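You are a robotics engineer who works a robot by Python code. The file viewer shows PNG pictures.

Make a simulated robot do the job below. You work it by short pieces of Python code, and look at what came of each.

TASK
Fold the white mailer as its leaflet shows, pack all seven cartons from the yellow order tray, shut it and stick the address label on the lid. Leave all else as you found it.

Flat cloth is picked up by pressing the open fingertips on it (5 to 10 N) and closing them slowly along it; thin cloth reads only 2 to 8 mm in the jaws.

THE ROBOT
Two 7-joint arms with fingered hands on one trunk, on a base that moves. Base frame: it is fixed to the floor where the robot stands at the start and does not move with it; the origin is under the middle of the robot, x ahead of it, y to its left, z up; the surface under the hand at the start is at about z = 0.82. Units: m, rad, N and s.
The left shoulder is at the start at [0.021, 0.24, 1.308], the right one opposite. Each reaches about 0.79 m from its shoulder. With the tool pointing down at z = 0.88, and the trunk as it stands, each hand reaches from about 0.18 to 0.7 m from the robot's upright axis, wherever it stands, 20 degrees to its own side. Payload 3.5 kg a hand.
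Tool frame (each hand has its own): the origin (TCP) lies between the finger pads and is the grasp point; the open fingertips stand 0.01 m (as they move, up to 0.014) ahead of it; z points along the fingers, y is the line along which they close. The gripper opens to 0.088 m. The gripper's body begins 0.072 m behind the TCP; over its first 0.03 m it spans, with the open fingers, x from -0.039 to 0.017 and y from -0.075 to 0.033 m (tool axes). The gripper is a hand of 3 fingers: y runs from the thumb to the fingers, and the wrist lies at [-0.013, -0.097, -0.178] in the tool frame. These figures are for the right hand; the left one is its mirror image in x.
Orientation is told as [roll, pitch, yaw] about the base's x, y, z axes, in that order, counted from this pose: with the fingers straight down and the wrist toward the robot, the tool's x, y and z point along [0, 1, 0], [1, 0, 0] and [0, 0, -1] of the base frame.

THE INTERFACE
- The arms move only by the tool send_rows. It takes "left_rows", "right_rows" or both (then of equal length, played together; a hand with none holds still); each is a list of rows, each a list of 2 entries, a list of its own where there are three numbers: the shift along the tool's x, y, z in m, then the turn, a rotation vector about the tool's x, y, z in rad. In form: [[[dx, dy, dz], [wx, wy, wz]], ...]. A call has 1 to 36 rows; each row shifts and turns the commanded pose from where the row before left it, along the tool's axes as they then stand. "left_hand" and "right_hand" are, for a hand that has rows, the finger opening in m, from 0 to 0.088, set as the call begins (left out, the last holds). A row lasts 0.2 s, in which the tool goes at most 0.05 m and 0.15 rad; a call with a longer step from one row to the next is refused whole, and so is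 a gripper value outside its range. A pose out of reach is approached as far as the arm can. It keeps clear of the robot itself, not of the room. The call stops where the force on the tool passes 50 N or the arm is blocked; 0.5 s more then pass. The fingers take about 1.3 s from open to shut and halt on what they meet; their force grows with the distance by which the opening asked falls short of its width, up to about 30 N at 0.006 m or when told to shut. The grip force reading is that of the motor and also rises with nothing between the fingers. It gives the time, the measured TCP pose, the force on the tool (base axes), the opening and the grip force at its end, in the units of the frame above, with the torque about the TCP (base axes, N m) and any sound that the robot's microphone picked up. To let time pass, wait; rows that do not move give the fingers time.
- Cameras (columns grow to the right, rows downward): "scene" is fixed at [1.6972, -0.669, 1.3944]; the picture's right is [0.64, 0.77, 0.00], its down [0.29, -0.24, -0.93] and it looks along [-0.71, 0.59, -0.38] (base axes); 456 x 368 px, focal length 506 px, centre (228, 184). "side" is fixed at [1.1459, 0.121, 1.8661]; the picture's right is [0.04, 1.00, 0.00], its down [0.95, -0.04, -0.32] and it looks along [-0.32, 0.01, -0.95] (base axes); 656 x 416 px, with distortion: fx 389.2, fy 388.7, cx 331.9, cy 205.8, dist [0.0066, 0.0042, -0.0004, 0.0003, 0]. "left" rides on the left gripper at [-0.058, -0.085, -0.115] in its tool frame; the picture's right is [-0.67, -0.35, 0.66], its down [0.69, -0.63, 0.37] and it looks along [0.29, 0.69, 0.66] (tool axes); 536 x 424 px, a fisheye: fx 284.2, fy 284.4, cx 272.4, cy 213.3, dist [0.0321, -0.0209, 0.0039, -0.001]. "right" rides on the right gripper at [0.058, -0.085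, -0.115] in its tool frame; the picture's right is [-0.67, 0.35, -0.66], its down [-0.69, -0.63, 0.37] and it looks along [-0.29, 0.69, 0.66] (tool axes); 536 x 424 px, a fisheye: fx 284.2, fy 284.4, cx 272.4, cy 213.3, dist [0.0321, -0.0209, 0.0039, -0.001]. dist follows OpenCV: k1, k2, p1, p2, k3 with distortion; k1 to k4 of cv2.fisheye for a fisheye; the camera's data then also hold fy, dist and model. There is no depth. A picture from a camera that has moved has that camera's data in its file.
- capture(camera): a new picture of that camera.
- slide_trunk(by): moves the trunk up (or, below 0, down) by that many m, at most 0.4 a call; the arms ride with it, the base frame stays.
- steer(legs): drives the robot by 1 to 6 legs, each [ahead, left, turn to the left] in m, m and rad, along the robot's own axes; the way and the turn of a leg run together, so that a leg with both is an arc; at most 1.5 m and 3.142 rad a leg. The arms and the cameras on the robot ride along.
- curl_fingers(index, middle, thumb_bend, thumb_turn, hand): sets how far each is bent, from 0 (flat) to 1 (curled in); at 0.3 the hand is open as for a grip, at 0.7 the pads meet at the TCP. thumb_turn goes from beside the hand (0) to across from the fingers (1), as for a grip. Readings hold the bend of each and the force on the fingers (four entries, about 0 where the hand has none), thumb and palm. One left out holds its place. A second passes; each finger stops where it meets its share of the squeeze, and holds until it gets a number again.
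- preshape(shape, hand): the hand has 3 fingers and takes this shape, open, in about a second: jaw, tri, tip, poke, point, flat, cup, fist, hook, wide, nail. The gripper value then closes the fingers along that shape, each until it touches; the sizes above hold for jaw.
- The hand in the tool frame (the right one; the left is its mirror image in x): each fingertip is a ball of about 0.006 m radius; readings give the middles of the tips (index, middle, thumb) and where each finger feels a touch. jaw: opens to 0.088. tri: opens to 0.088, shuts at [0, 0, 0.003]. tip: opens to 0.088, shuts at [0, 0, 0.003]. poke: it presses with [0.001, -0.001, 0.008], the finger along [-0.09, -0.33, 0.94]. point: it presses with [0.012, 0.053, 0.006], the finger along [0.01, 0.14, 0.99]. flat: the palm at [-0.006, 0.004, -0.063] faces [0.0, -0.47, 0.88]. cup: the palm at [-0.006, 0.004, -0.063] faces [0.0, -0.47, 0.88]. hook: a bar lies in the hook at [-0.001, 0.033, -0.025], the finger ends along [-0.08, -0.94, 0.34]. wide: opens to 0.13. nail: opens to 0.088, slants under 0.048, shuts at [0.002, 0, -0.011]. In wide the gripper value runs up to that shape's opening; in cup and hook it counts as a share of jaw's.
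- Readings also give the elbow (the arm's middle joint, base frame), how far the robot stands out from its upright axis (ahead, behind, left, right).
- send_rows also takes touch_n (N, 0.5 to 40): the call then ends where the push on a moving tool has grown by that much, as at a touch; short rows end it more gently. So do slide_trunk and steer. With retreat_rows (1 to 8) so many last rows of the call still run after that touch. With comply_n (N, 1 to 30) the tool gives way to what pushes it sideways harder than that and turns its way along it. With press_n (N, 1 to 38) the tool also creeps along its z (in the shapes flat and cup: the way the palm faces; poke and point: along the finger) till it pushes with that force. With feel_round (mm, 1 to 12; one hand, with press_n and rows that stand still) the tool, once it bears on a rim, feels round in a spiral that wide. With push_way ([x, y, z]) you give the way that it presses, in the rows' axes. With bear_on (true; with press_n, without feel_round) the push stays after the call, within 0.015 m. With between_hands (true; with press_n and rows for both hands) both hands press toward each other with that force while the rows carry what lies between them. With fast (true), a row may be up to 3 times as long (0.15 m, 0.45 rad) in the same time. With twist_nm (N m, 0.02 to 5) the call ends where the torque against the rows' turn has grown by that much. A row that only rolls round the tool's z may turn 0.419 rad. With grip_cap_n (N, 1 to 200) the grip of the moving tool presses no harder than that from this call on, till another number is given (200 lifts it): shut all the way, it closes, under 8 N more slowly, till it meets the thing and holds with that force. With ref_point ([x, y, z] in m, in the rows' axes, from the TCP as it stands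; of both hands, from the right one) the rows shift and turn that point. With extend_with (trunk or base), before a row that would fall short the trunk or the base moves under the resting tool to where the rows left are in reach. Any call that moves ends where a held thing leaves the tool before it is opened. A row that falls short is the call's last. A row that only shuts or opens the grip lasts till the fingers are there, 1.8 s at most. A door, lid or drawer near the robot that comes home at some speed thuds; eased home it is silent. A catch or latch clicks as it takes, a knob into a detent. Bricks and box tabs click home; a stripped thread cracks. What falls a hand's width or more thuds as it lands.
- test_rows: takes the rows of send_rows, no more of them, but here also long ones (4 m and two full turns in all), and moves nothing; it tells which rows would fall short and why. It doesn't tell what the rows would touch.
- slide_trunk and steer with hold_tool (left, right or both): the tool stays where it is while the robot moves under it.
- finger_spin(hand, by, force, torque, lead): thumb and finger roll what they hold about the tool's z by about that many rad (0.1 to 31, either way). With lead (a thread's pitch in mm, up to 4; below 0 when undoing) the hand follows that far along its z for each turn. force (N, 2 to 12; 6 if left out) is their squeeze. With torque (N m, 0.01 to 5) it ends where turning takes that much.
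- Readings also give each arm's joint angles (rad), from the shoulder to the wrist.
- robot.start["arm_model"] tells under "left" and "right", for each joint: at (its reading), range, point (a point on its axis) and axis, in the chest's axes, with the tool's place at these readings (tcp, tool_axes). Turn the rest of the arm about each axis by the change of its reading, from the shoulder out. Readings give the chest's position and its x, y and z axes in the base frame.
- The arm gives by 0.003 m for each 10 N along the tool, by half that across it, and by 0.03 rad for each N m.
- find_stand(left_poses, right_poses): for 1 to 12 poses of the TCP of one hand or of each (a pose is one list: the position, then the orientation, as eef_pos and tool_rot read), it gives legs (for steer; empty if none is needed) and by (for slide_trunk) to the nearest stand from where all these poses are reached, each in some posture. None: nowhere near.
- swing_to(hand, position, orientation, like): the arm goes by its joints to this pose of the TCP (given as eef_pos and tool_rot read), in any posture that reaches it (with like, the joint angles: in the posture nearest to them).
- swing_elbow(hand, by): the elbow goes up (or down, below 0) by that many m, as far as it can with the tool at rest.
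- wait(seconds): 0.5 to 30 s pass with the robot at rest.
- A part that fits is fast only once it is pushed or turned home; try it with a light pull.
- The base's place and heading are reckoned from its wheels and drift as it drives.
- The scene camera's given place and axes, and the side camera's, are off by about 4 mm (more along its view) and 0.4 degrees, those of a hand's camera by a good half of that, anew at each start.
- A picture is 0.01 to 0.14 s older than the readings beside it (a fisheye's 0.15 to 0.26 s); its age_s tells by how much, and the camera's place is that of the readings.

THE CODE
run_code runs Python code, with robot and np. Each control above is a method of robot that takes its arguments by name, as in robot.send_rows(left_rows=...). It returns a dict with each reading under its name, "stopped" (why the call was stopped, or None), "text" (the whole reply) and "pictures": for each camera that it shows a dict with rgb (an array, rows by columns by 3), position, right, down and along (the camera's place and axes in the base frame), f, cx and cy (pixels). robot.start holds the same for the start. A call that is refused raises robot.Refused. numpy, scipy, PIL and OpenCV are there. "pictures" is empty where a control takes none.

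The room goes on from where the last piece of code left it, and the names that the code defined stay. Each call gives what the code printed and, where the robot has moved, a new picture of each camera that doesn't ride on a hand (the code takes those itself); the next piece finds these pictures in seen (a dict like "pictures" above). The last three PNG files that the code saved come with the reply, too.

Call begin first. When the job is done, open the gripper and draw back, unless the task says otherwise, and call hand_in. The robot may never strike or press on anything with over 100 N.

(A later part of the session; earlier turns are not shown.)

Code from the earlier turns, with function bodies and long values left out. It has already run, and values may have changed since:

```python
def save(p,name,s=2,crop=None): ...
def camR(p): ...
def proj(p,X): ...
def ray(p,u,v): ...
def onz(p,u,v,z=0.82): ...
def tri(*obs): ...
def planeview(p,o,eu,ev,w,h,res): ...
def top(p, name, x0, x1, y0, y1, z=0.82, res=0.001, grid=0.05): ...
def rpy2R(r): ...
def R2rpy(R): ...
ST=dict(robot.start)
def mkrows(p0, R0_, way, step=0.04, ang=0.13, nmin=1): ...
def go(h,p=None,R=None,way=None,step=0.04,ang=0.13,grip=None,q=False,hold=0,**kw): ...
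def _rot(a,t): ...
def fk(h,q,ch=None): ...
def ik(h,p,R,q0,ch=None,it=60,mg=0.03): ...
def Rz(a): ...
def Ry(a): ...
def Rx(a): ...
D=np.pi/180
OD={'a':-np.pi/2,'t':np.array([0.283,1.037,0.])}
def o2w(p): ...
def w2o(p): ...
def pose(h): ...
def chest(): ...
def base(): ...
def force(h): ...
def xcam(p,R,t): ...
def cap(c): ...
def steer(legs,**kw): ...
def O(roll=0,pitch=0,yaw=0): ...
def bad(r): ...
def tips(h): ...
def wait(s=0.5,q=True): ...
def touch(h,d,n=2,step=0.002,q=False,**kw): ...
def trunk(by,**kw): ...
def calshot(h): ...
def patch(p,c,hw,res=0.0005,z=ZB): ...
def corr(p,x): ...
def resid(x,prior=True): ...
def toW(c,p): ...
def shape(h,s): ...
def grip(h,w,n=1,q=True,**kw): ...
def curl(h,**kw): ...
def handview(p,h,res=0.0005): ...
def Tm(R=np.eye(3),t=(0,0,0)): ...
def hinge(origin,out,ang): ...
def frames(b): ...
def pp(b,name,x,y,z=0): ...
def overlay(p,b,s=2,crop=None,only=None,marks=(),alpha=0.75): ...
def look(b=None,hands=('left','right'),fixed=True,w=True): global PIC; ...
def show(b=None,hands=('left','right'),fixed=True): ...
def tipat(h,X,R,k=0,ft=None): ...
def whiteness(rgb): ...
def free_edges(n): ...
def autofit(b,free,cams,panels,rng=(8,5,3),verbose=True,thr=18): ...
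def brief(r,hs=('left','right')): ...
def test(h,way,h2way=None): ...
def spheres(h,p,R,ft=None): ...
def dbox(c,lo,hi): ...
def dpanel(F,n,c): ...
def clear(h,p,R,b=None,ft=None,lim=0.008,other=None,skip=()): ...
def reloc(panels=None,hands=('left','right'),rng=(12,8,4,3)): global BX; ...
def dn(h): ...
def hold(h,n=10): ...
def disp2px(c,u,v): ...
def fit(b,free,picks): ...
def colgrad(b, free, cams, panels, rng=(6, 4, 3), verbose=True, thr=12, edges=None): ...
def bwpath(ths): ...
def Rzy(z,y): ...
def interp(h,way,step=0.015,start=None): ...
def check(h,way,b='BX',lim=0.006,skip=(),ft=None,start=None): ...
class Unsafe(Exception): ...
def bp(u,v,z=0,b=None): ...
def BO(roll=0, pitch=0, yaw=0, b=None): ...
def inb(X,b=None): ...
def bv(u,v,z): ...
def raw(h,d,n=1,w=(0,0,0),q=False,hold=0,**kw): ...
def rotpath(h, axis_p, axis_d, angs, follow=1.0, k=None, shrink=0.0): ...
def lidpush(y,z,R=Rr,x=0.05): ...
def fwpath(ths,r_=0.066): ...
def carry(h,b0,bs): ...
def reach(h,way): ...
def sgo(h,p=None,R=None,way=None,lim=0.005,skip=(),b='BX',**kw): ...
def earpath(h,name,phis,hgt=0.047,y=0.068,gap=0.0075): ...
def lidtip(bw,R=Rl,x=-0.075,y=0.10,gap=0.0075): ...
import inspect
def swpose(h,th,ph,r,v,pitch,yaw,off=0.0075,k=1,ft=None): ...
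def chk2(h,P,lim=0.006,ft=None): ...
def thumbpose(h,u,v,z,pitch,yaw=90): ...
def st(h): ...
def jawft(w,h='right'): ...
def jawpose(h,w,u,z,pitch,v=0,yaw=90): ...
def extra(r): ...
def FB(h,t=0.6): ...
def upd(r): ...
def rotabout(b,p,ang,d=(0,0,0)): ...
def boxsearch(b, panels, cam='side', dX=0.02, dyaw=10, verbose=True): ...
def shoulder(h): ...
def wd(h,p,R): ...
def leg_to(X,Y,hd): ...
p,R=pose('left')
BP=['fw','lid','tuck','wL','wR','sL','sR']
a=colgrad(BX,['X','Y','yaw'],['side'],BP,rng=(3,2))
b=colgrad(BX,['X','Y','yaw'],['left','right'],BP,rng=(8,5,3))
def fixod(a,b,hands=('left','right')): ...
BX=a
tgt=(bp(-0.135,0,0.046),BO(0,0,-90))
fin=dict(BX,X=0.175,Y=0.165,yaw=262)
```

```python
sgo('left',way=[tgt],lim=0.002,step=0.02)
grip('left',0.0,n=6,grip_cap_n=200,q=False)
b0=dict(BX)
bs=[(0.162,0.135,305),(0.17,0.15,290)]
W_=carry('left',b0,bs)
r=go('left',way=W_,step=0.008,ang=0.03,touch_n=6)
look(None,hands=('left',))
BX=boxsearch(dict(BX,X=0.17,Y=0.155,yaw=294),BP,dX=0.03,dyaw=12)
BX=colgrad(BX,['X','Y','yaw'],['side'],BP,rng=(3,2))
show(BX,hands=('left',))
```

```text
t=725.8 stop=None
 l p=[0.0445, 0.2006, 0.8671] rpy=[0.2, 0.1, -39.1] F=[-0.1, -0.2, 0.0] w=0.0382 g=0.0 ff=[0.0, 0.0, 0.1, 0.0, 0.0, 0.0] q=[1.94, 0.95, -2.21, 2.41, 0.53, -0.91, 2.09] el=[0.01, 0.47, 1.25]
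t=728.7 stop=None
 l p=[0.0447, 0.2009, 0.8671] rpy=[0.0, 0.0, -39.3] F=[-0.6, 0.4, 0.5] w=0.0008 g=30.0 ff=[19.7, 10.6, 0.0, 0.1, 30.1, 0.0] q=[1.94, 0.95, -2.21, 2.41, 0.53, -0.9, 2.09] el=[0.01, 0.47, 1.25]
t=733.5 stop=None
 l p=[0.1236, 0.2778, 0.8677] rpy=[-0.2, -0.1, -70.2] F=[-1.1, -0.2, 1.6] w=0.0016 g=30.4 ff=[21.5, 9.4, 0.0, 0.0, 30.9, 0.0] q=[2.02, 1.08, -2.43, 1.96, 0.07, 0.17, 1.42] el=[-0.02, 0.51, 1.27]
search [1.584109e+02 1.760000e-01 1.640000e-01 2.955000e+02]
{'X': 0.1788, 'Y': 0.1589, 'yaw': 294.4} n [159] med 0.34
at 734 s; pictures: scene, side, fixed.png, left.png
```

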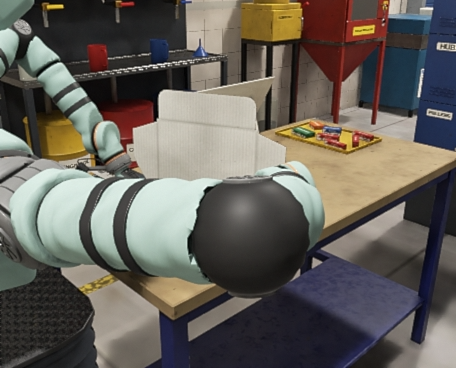

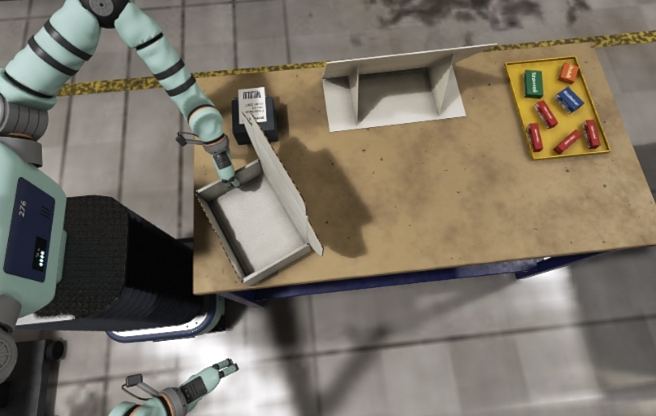

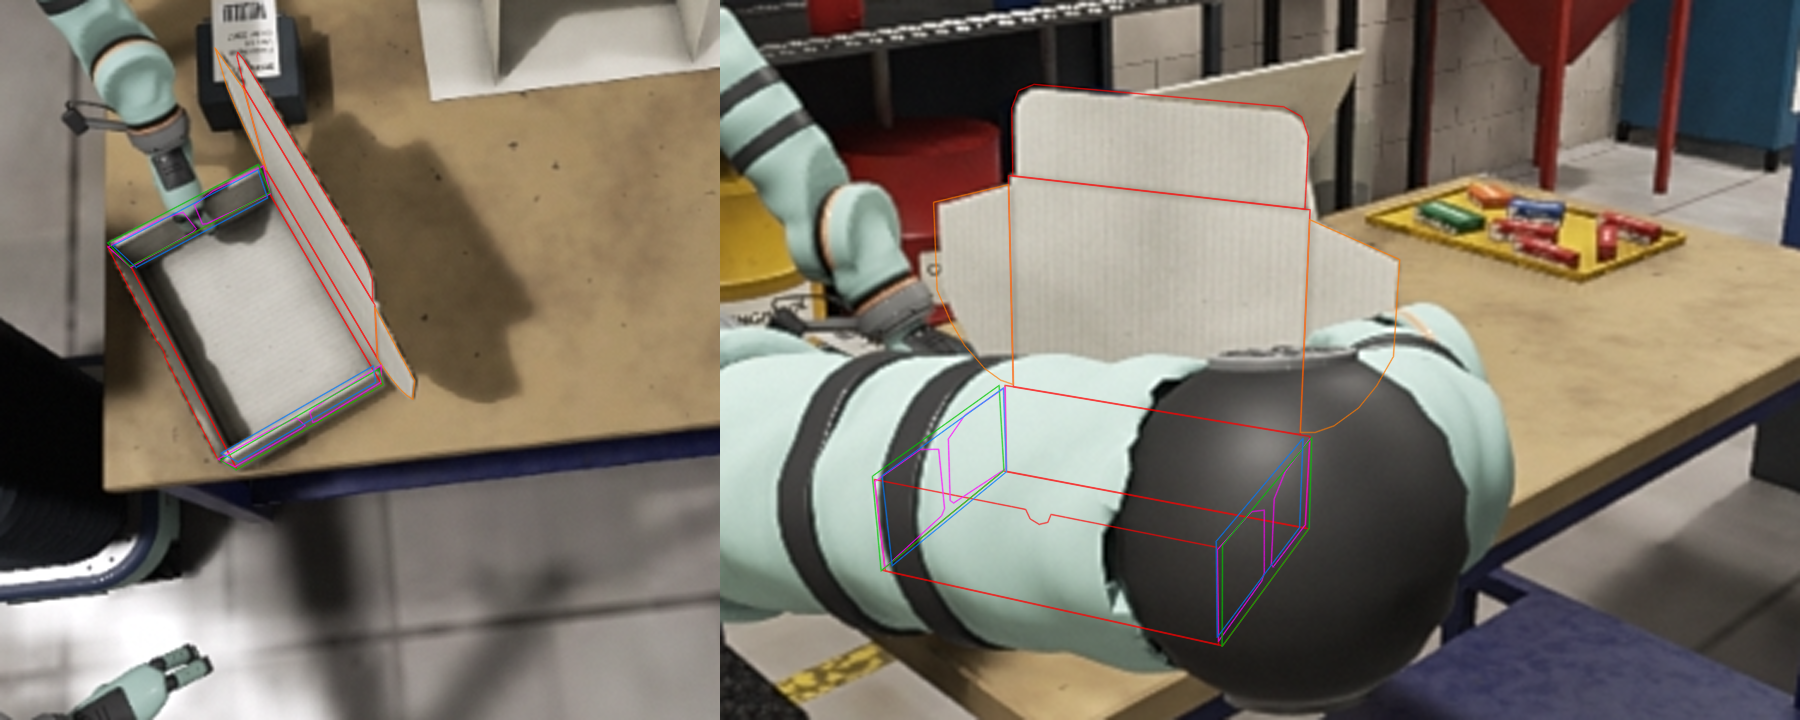

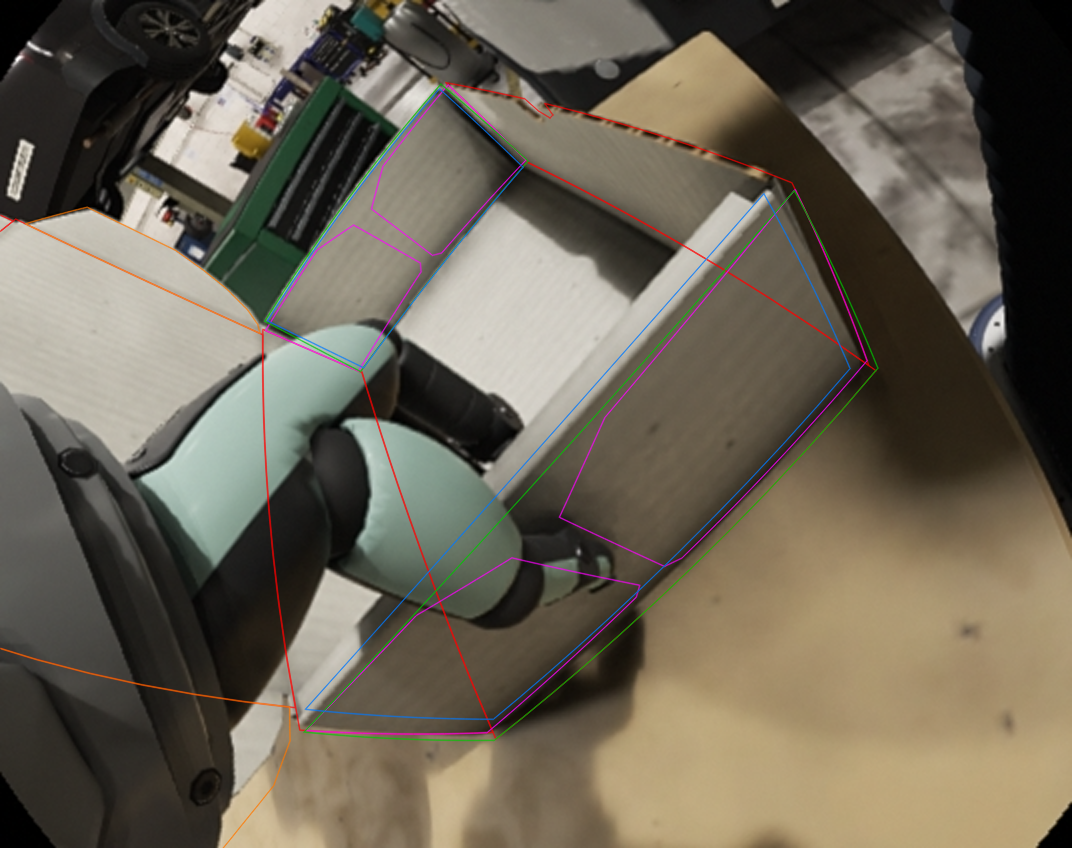

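```python
b0=dict(BX)
W_=carry('left',b0,[(0.178,0.16,282),(0.176,0.16,270)])
print(reach('left',W_))
r=go('left',way=W_,step=0.008,ang=0.03,touch_n=6)
grip('left',0.04,n=6); wait(0.5)
p,R=pose('left'); go('left',p+[0,0,0.07],R,step=0.02)
look(None,hands=('left',))
BX=boxsearch(dict(BX,X=0.176,Y=0.16,yaw=270),BP,dX=0.015,dyaw=6)
BX=colgrad(BX,['X','Y','yaw'],['side'],BP,rng=(3,2))
show(BX,hands=('left',))
```

```text
None
t=737.5 stop=None
 l p=[0.1756, 0.2916, 0.866] rpy=[-0.3, 0.0, -94.7] F=[-0.2, 0.6, 0.7] w=0.0025 g=29.8 ff=[14.9, 19.0, 0.0, 0.0, 34.3, 0.0] q=[1.88, 0.99, -2.27, 1.54, -0.35, 0.8, 1.16] el=[0.0, 0.49, 1.23]
t=741.7 stop=None
 l p=[0.1745, 0.2919, 0.9352] rpy=[0.1, 0.2, -94.3] F=[0.1, 0.5, 0.5] w=0.0399 g=0.0 ff=[0.0, 0.1, 0.0, 0.0, 0.0, 0.0] q=[2.05, 1.08, -2.27, 1.61, -0.44, 0.9, 1.27] el=[-0.02, 0.5, 1.27]
search [5.14079e+01 1.76000e-01 1.69000e-01 2.64000e+02]
{'X': 0.177, 'Y': 0.1721, 'yaw': 263.1} n [42] med 0.61
at 742 s; pictures: scene, side, fixed.png, left.png
```

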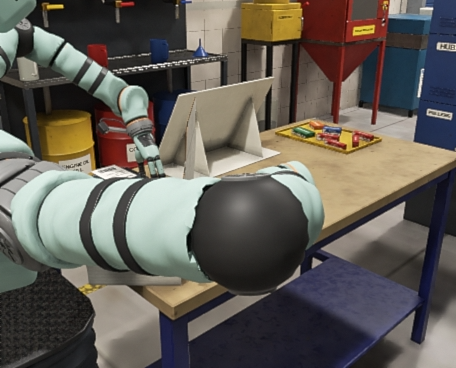

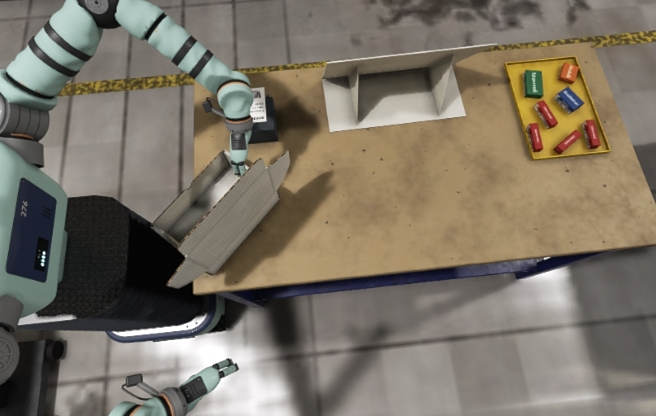

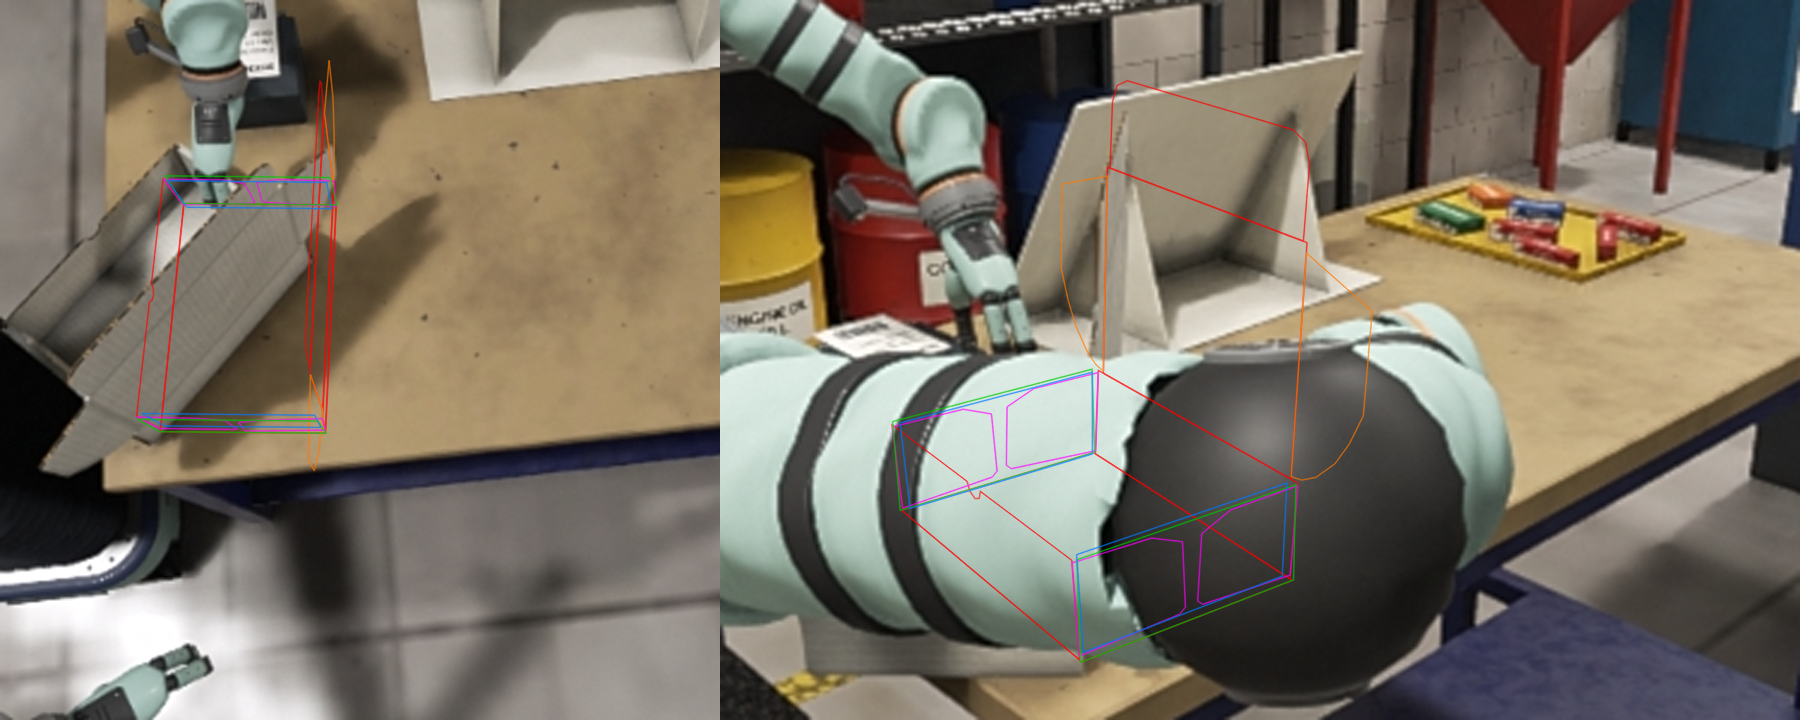

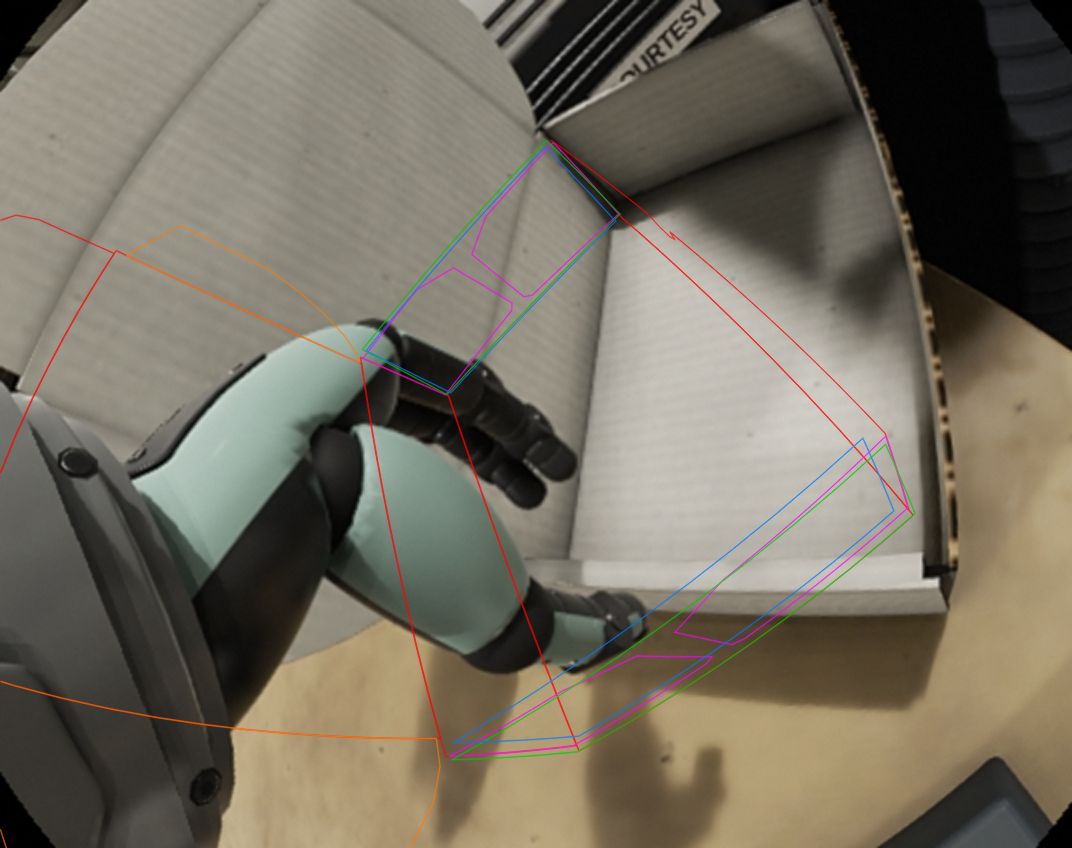

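```python
BX=boxsearch(dict(BX,X=0.08,Y=0.19,yaw=226),BP,dX=0.03,dyaw=12)
BX=colgrad(BX,['X','Y','yaw','lid'],['side','left'],BP,rng=(4,3,2))
show(BX,hands=('left',))
print(clear('left',*pose('left'),BX,lim=0.04))
print([np.round(bp(u,v),3) for u in(-0.138,0.138) for v in(-0.092,0.092)])
```

```text
search [1.452544e+02 8.600000e-02 1.960000e-01 2.260000e+02]
{'X': 0.0884, 'Y': 0.196, 'yaw': 226.2, 'lid': 1.1} n [168, 48] med 0.49
{'idxT/sL': 36, 'idxT/iL': 32, 'midT/eBL': 35, 'midT/sL': 31, 'midT/iL': 28, 'thmT/eFL': 34, 'thmT/sL': 27, 'thmT/iL': 30}
[array([0.118, 0.359, 0.82 ]), array([0.25 , 0.232, 0.82 ]), array([-0.074,  0.16 ,  0.82 ]), array([0.059, 0.033, 0.82 ])]
at 742 s; pictures: fixed.png, left.png
```

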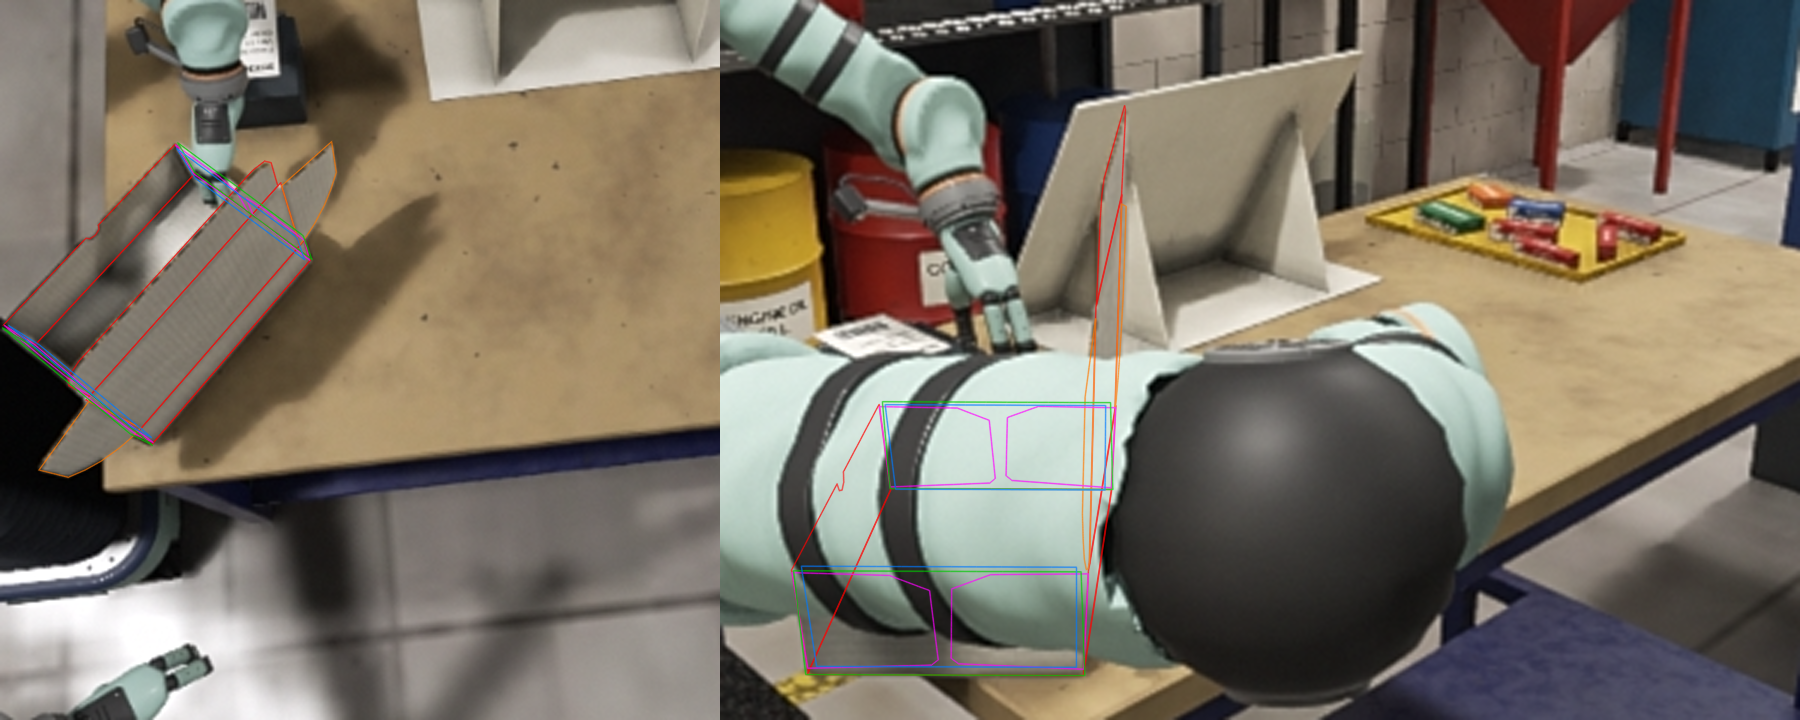

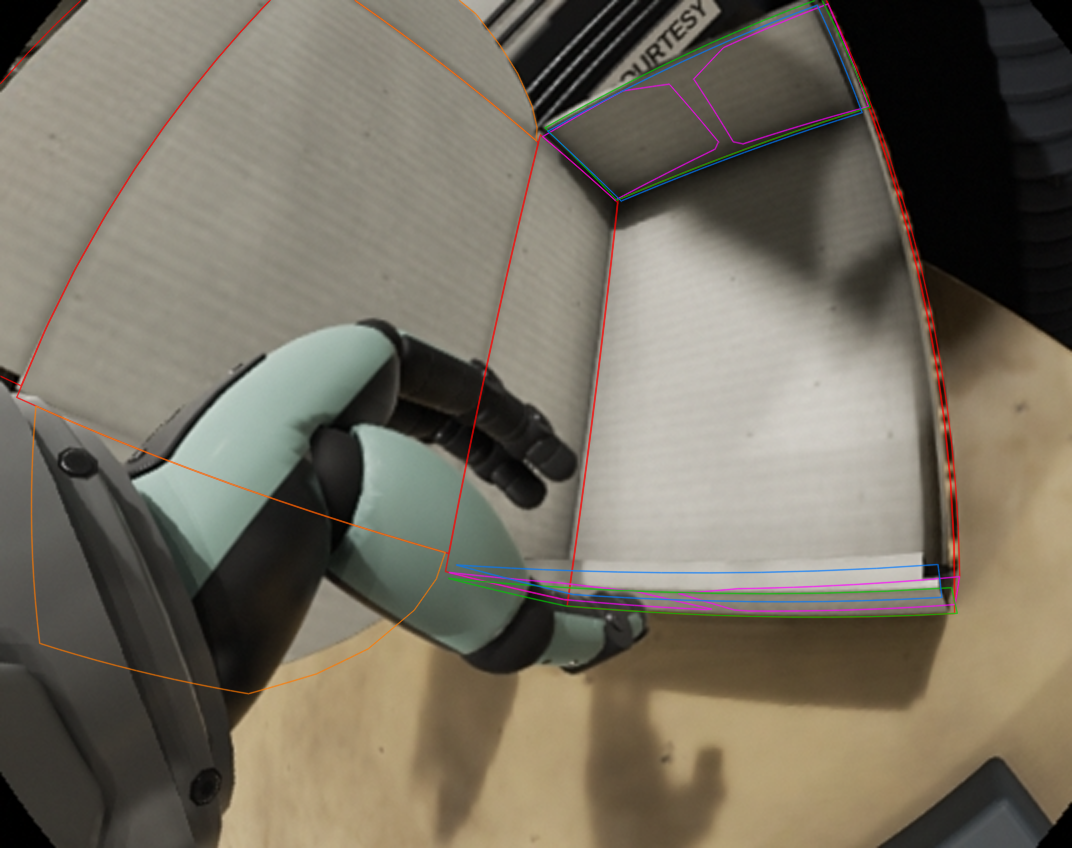

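```python
R=BO(0,0,0); c=inb(pp(BX,'fw',0,0.05)); tgt=bp(-0.045,c[1],c[2])
way=[(pose('left')[0]+[-0.04,0,0.01],O(0,0,-70)),(tgt+[0,0,0.07],R),(tgt,R)]
print(check('left',way),reach('left',way))
sgo('left',way=way)
grip('left',0.0,n=6,grip_cap_n=16,q=False); st('left')
def fitbox(guess,dX=0.015,dyaw=10,hands=()):
    look(None,hands=hands)
    b=boxsearch(guess,BP,dX=dX,dyaw=dyaw,verbose=False)
    return colgrad(b,['X','Y','yaw'],['side'],BP,rng=(3,2))
BX=fitbox(BX,0.01,6)
show(BX,hands=())
```

```text
{} None
t=746.4 stop=None
 l p=[0.0521, 0.2935, 0.8716] rpy=[-0.1, 0.1, -43.7] F=[0.3, -0.3, 0.0] w=0.0399 g=0.1 ff=[0.0, 0.1, 0.1, 0.1, 0.1, 0.0] q=[0.28, 0.8, -0.22, 2.38, -2.77, 1.7, 2.72] el=[-0.19, 0.56, 0.93]
t=749.4 stop=None
 l p=[0.0523, 0.2938, 0.8718] rpy=[-0.1, 0.1, -43.7] F=[0.6, 0.0, -0.1] w=0.0000 g=15.3 ff=[11.0, 3.2, 0.1, 0.0, 13.9, 0.1] q=[0.28, 0.81, -0.22, 2.38, -2.76, 1.7, 2.72] el=[-0.2, 0.56, 0.94]
  tips [[-0.0426, -0.0909, 0.047], [-0.0555, -0.0894, 0.05], [-0.045, -0.1, 0.0498]] bend [0.7, 0.71, 0.69, 1.0] ff [11.0, 3.2, 0.1, 0.0, 13.9, 0.1] F [-0.4  0.4 -0.1]
{'X': 0.0868, 'Y': 0.1984, 'yaw': 226.0} n [164] med 0.37
at 750 s; pictures: scene, side, fixed.png
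```

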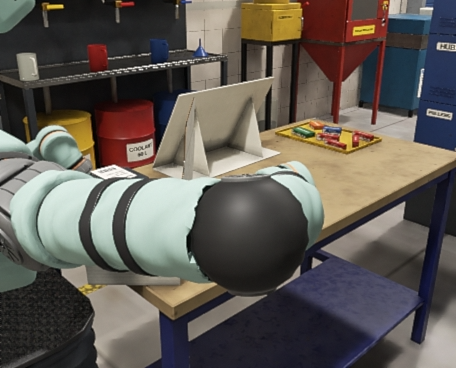

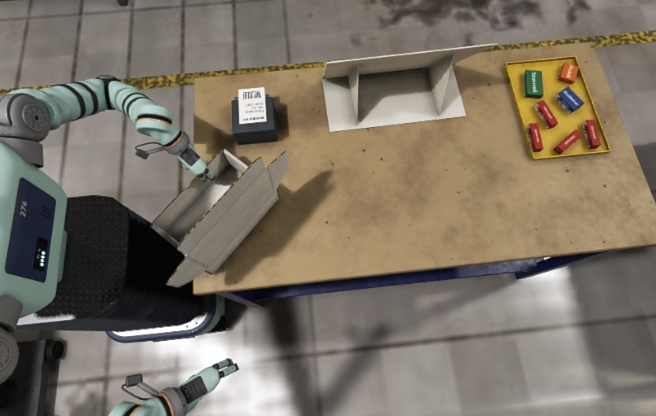

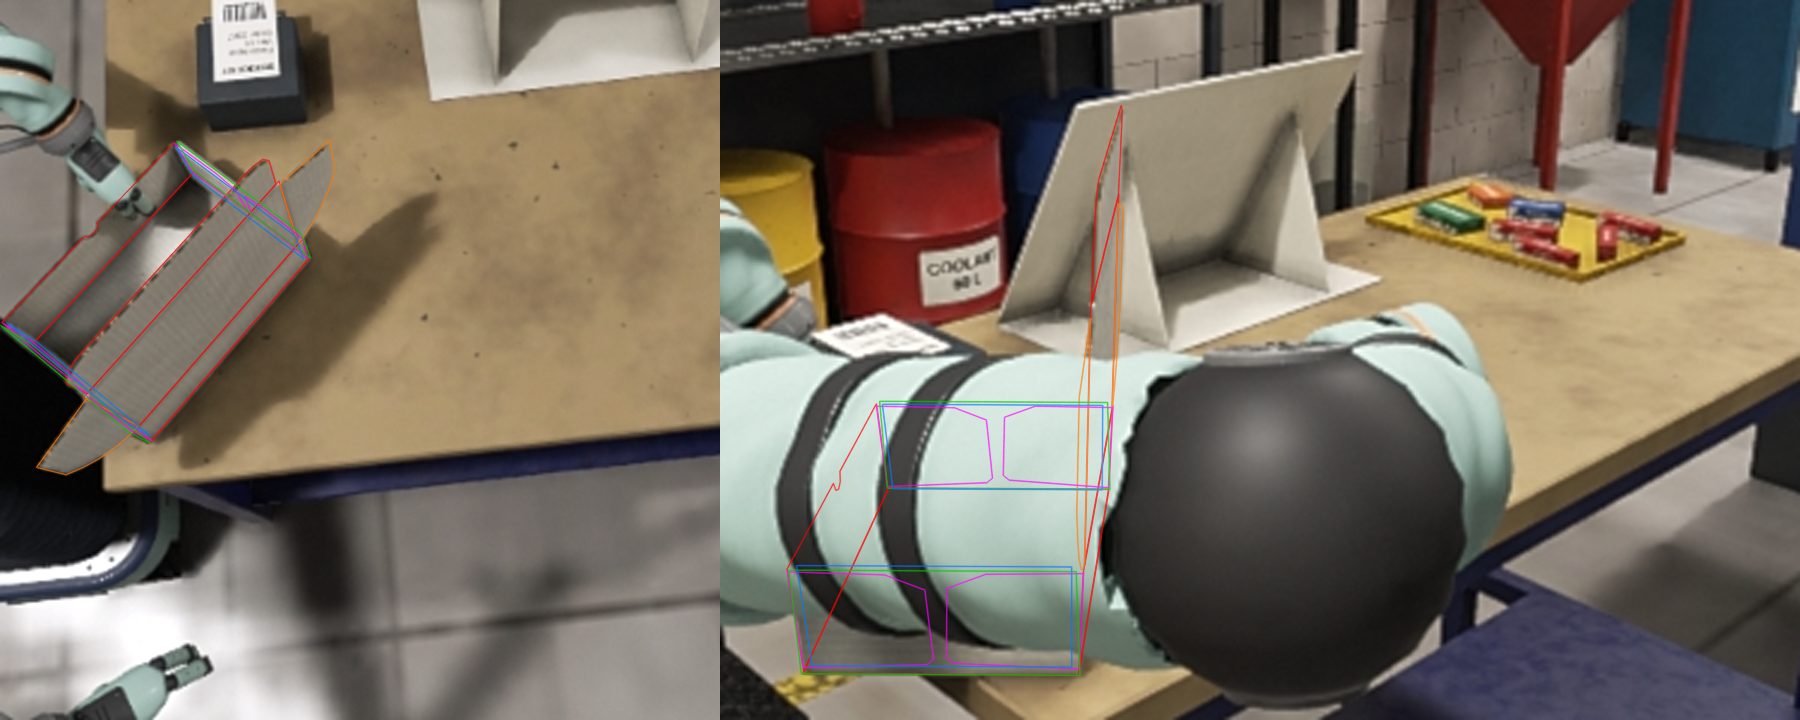

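```python
def stepbox(h,target,n=1):
    global BX
    for i in range(n):
        f=1/(n-i); t=tuple(BX[k]+(x-BX[k])*f for k,x in zip(('X','Y','yaw'),target))
        W_=carry(h,BX,[t]); rr=reach(h,W_)
        if rr: print(rr); return False
        r=go(h,way=W_,step=0.008,ang=0.03,touch_n=5,q=True)
        BX=fitbox(dict(BX,X=t[0],Y=t[1],yaw=t[2]),0.024,12)
        print('  aim',np.round(t,3),'hand yaw',round(R2rpy(pose(h)[1])[2]/D,1),ST[h+'_finger forces'],ST[h+'_joint angles'])
        if bad(r) or abs(BX['yaw']-t[2])>11: brief(r,(h,)); return False
    return True
stepbox('left',(0.135,0.18,236),1) and stepbox('left',(0.176,0.16,270),3)
show(BX,hands=())
```

```text
left hand would fall short: row 1 (row 1: joint 5, 7 at its end (1 is at the shoulder); short by 0.007 m and 0.035 rad; another posture of the arm reaches the last pose; with extend_with the robot looks for a place from which the rows are in reach)
at 750 s; pictures: scene, side, fixed.png
```

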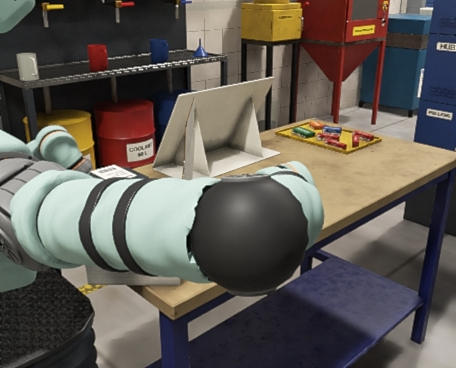

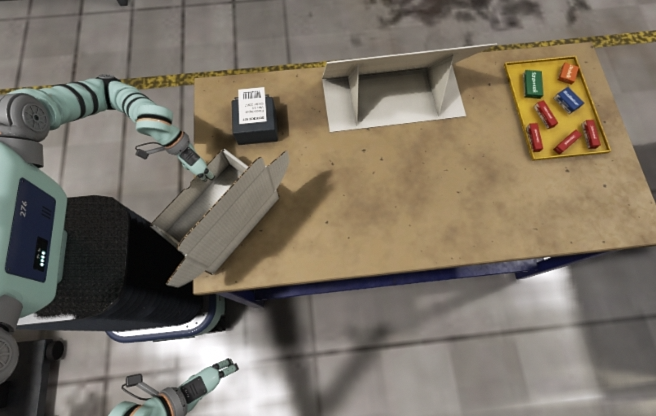

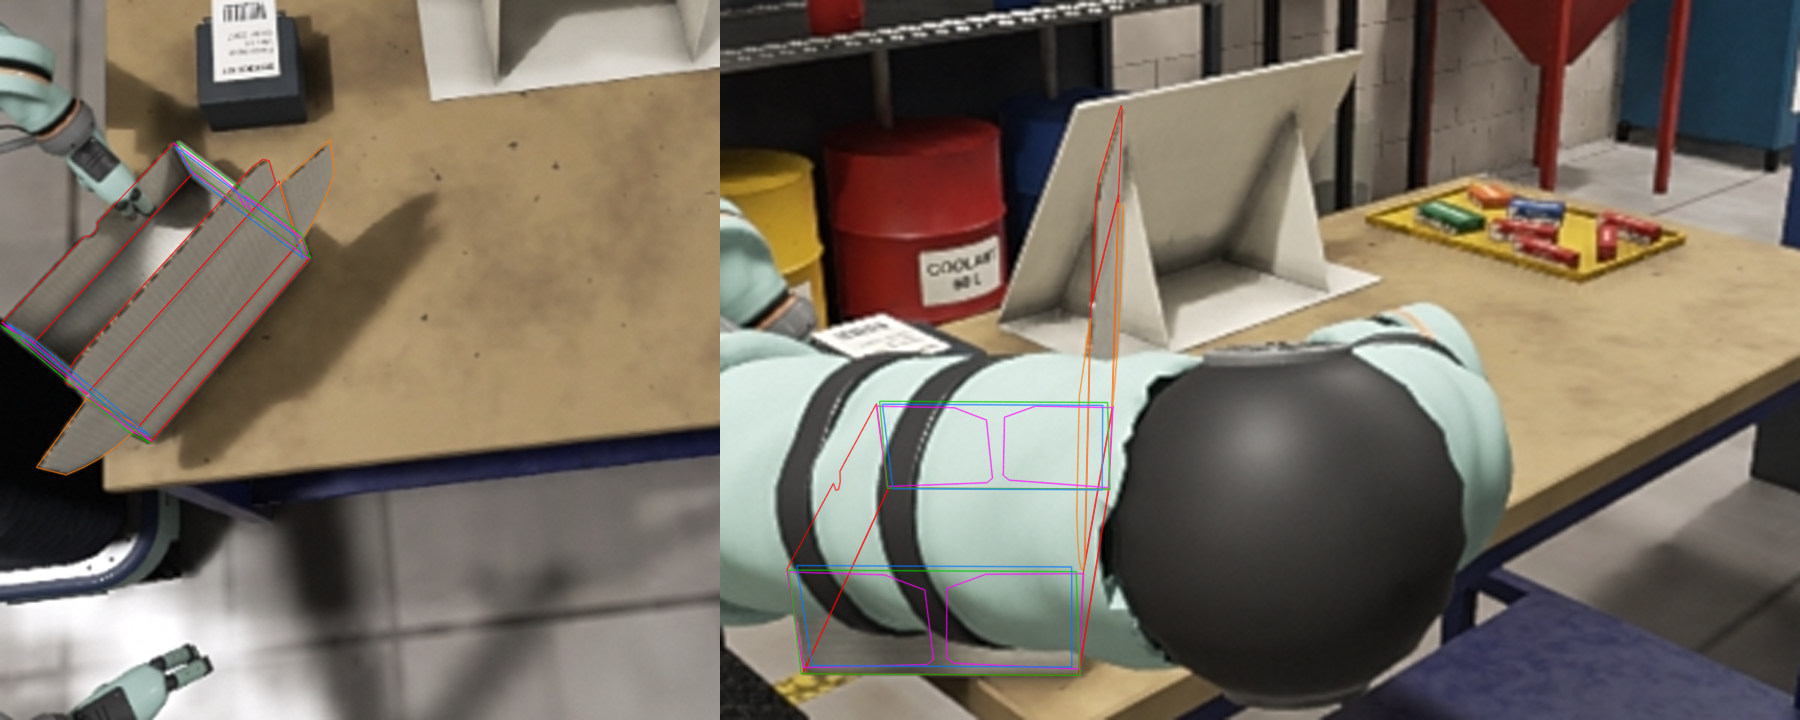

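```python
grip('left',0.04,n=6); wait(0.5)
p,R=pose('left')
for cand in [[(p+[0,0,0.07],R),(np.array([-0.02,0.5,0.99]),O(0,0,-44)),(np.array([-0.15,0.72,1.03]),O(0,0,-30))],
             [(p+[0,0,0.06],R),(np.array([0.02,0.45,0.96]),O(0,0,-55)),(np.array([-0.12,0.72,1.0]),O(0,0,-50))]]:
    print(check('left',cand),reach('left',cand))
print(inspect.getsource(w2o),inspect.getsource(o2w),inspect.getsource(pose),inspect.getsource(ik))
```

```text
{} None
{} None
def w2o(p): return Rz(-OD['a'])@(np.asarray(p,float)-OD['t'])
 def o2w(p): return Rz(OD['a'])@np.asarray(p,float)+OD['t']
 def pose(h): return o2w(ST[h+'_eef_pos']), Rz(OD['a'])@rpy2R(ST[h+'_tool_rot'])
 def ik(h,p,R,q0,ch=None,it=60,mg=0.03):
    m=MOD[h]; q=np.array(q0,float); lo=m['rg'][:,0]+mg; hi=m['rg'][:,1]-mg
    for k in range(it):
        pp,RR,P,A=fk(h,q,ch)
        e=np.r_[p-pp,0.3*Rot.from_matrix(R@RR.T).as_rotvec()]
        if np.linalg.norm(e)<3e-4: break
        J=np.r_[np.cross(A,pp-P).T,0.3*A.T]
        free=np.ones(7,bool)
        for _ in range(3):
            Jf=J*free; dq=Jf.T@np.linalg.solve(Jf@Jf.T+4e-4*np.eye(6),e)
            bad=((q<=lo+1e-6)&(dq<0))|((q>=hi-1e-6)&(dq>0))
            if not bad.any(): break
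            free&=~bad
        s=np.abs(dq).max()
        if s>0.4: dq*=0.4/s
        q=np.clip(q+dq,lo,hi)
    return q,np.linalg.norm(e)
at 753 s; pictures: scene, side
```

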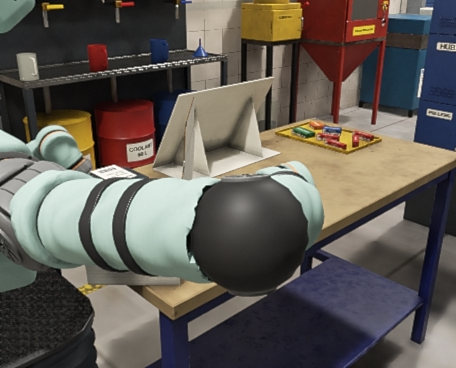

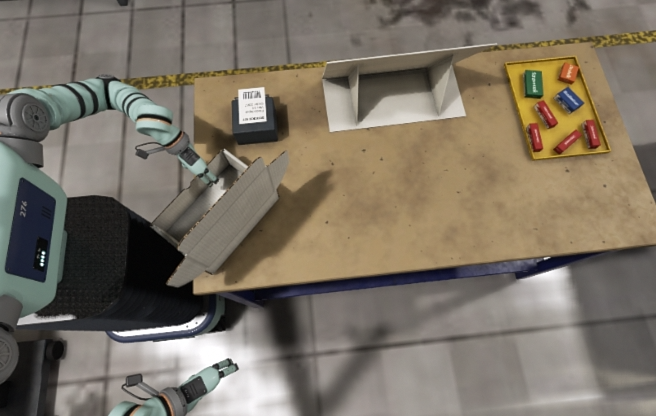

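```python
sgo('left',way=[(p+[0,0,0.07],R),(np.array([-0.02,0.5,0.99]),O(0,0,-44)),(np.array([-0.15,0.76,1.03]),O(0,-10,-10))])
def swing(h,p,R,like):
    r=upd(robot.swing_to(hand=h,position=w2o(p).tolist(),orientation=R2rpy(Rz(-OD['a'])@R).tolist(),like=list(like))); brief(r,(h,)); return r
try:
    swing('left',np.array([-0.1,0.76,1.03]),O(0,-10,15),[0.2,0.9,0.7,2.0,1.9,-2.0,0.6])
except robot.Refused as e: print('refused',e)
```

```text
t=757.3 stop=None
 l p=[-0.1508, 0.7595, 1.0271] rpy=[-0.4, -10.1, -9.9] F=[-0.5, -0.2, -0.5] w=0.0384 g=0.0 ff=[0.0, 0.1, 0.0, 0.0, 0.0, 0.1] q=[-0.56, 0.93, 1.41, 1.61, -2.06, 2.01, 1.7] el=[-0.42, 0.59, 1.04]
t=762.4 stop=None
 l p=[-0.1003, 0.7589, 1.0296] rpy=[0.0, -10.0, 15.3] F=[-0.1, -0.1, -0.4] w=0.0383 g=0.0 ff=[0.0, 0.1, 0.0, 0.1, 0.1, 0.1] q=[-0.32, 0.86, 1.38, 1.86, 1.94, -1.99, 0.38] el=[-0.37, 0.59, 0.99]
at 762 s; pictures: scene, side
```

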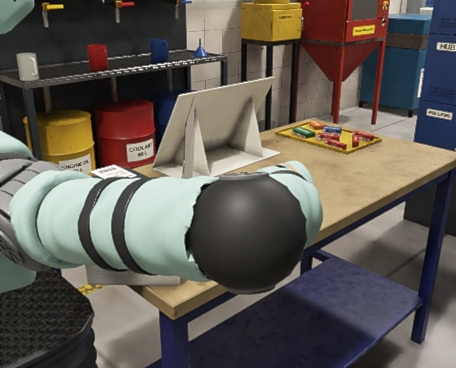

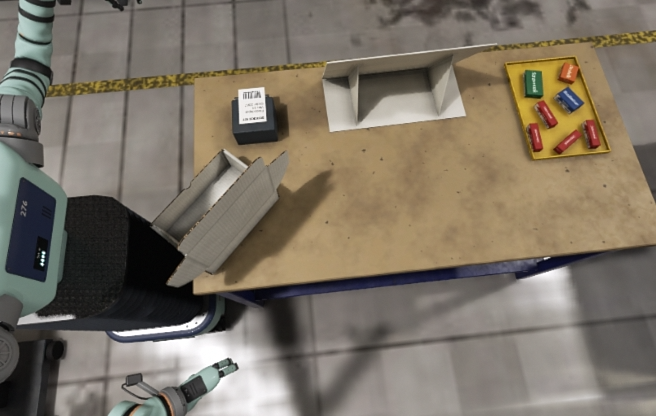

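```python
BX=fitbox(BX,0.01,4)
R=BO(0,0,0); c=inb(pp(BX,'fw',0,0.05)); tgt=bp(-0.045,c[1],c[2])
way=[(np.array([0.06,0.55,0.99]),O(0,-5,-20)),(np.array([0.06,0.38,0.95]),O(0,0,-40)),(tgt+[0,0,0.06],R),(tgt,R)]
sgo('left',way=way)
grip('left',0.0,n=6,grip_cap_n=16,q=False); st('left')
stepbox('left',(0.13,0.18,234),1) and stepbox('left',(0.176,0.16,270),3)
show(BX,hands=())
```

```text
{'X': 0.0862, 'Y': 0.1988, 'yaw': 226.1} n [166] med 0.29
t=767.5 stop=None
 l p=[0.0486, 0.2983, 0.8738] rpy=[-0.1, -0.1, -44.0] F=[-0.6, -0.3, 0.5] w=0.0383 g=0.2 ff=[0.0, 0.1, 0.0, 0.0, 0.1, 0.0] q=[0.22, 0.7, -0.16, 2.38, 1.43, -1.79, 0.56] el=[-0.21, 0.54, 0.92]
t=770.1 stop=None
 l p=[0.0485, 0.2983, 0.8736] rpy=[-0.1, -0.1, -44.0] F=[0.0, -0.3, 0.2] w=0.0005 g=15.9 ff=[8.4, 5.4, 0.0, 0.0, 13.8, 0.0] q=[0.22, 0.7, -0.16, 2.38, 1.42, -1.79, 0.56] el=[-0.21, 0.53, 0.91]
  tips [[-0.0404, -0.0919, 0.0501], [-0.0545, -0.0906, 0.0498], [-0.0456, -0.1023, 0.0511]] bend [0.71, 0.7, 0.7, 1.0] ff [8.4, 5.4, 0.0, 0.0, 13.8, 0.0] F [0.2 0.2 0.2]
{'X': 0.1223, 'Y': 0.1782, 'yaw': 230.5} n [159] med 0.3
  aim [1.30e-01 1.80e-01 2.34e+02] hand yaw -36.3 [7.4, 6.7, 0.0, 0.1, 14.0, 0.0] [0.342, 0.614, -0.258, 2.313, 1.293, -1.866, 0.752]
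{'X': 0.1335, 'Y': 0.1699, 'yaw': 239.2} n [167] med 0.34
  aim [1.40000e-01 1.72000e-01 2.43698e+02] hand yaw -23.0 [7.2, 7.9, 0.0, 0.0, 15.0, 0.0] [0.361, 0.532, -0.358, 2.361, 1.115, -2.012, 1.075]
{'X': 0.1551, 'Y': 0.1638, 'yaw': 254.7} n [156] med 0.42
  aim [1.55000e-01 1.65000e-01 2.54617e+02] hand yaw -8.2 [7.1, 7.6, 0.0, 0.0, 15.0, 0.0] [0.398, 0.363, -0.459, 2.349, 0.972, -2.288, 1.421]
{'X': 0.1772, 'Y': 0.1859, 'yaw': 270.0} n [144] med 0.67
  aim [1.76e-01 1.60e-01 2.70e+02] hand yaw 7.5 [7.4, 7.4, 0.0, 0.0, 15.0, 0.0] [0.412, 0.129, -0.513, 2.258, 0.785, -2.519, 1.662]
at 781 s; pictures: scene, side, fixed.png
```

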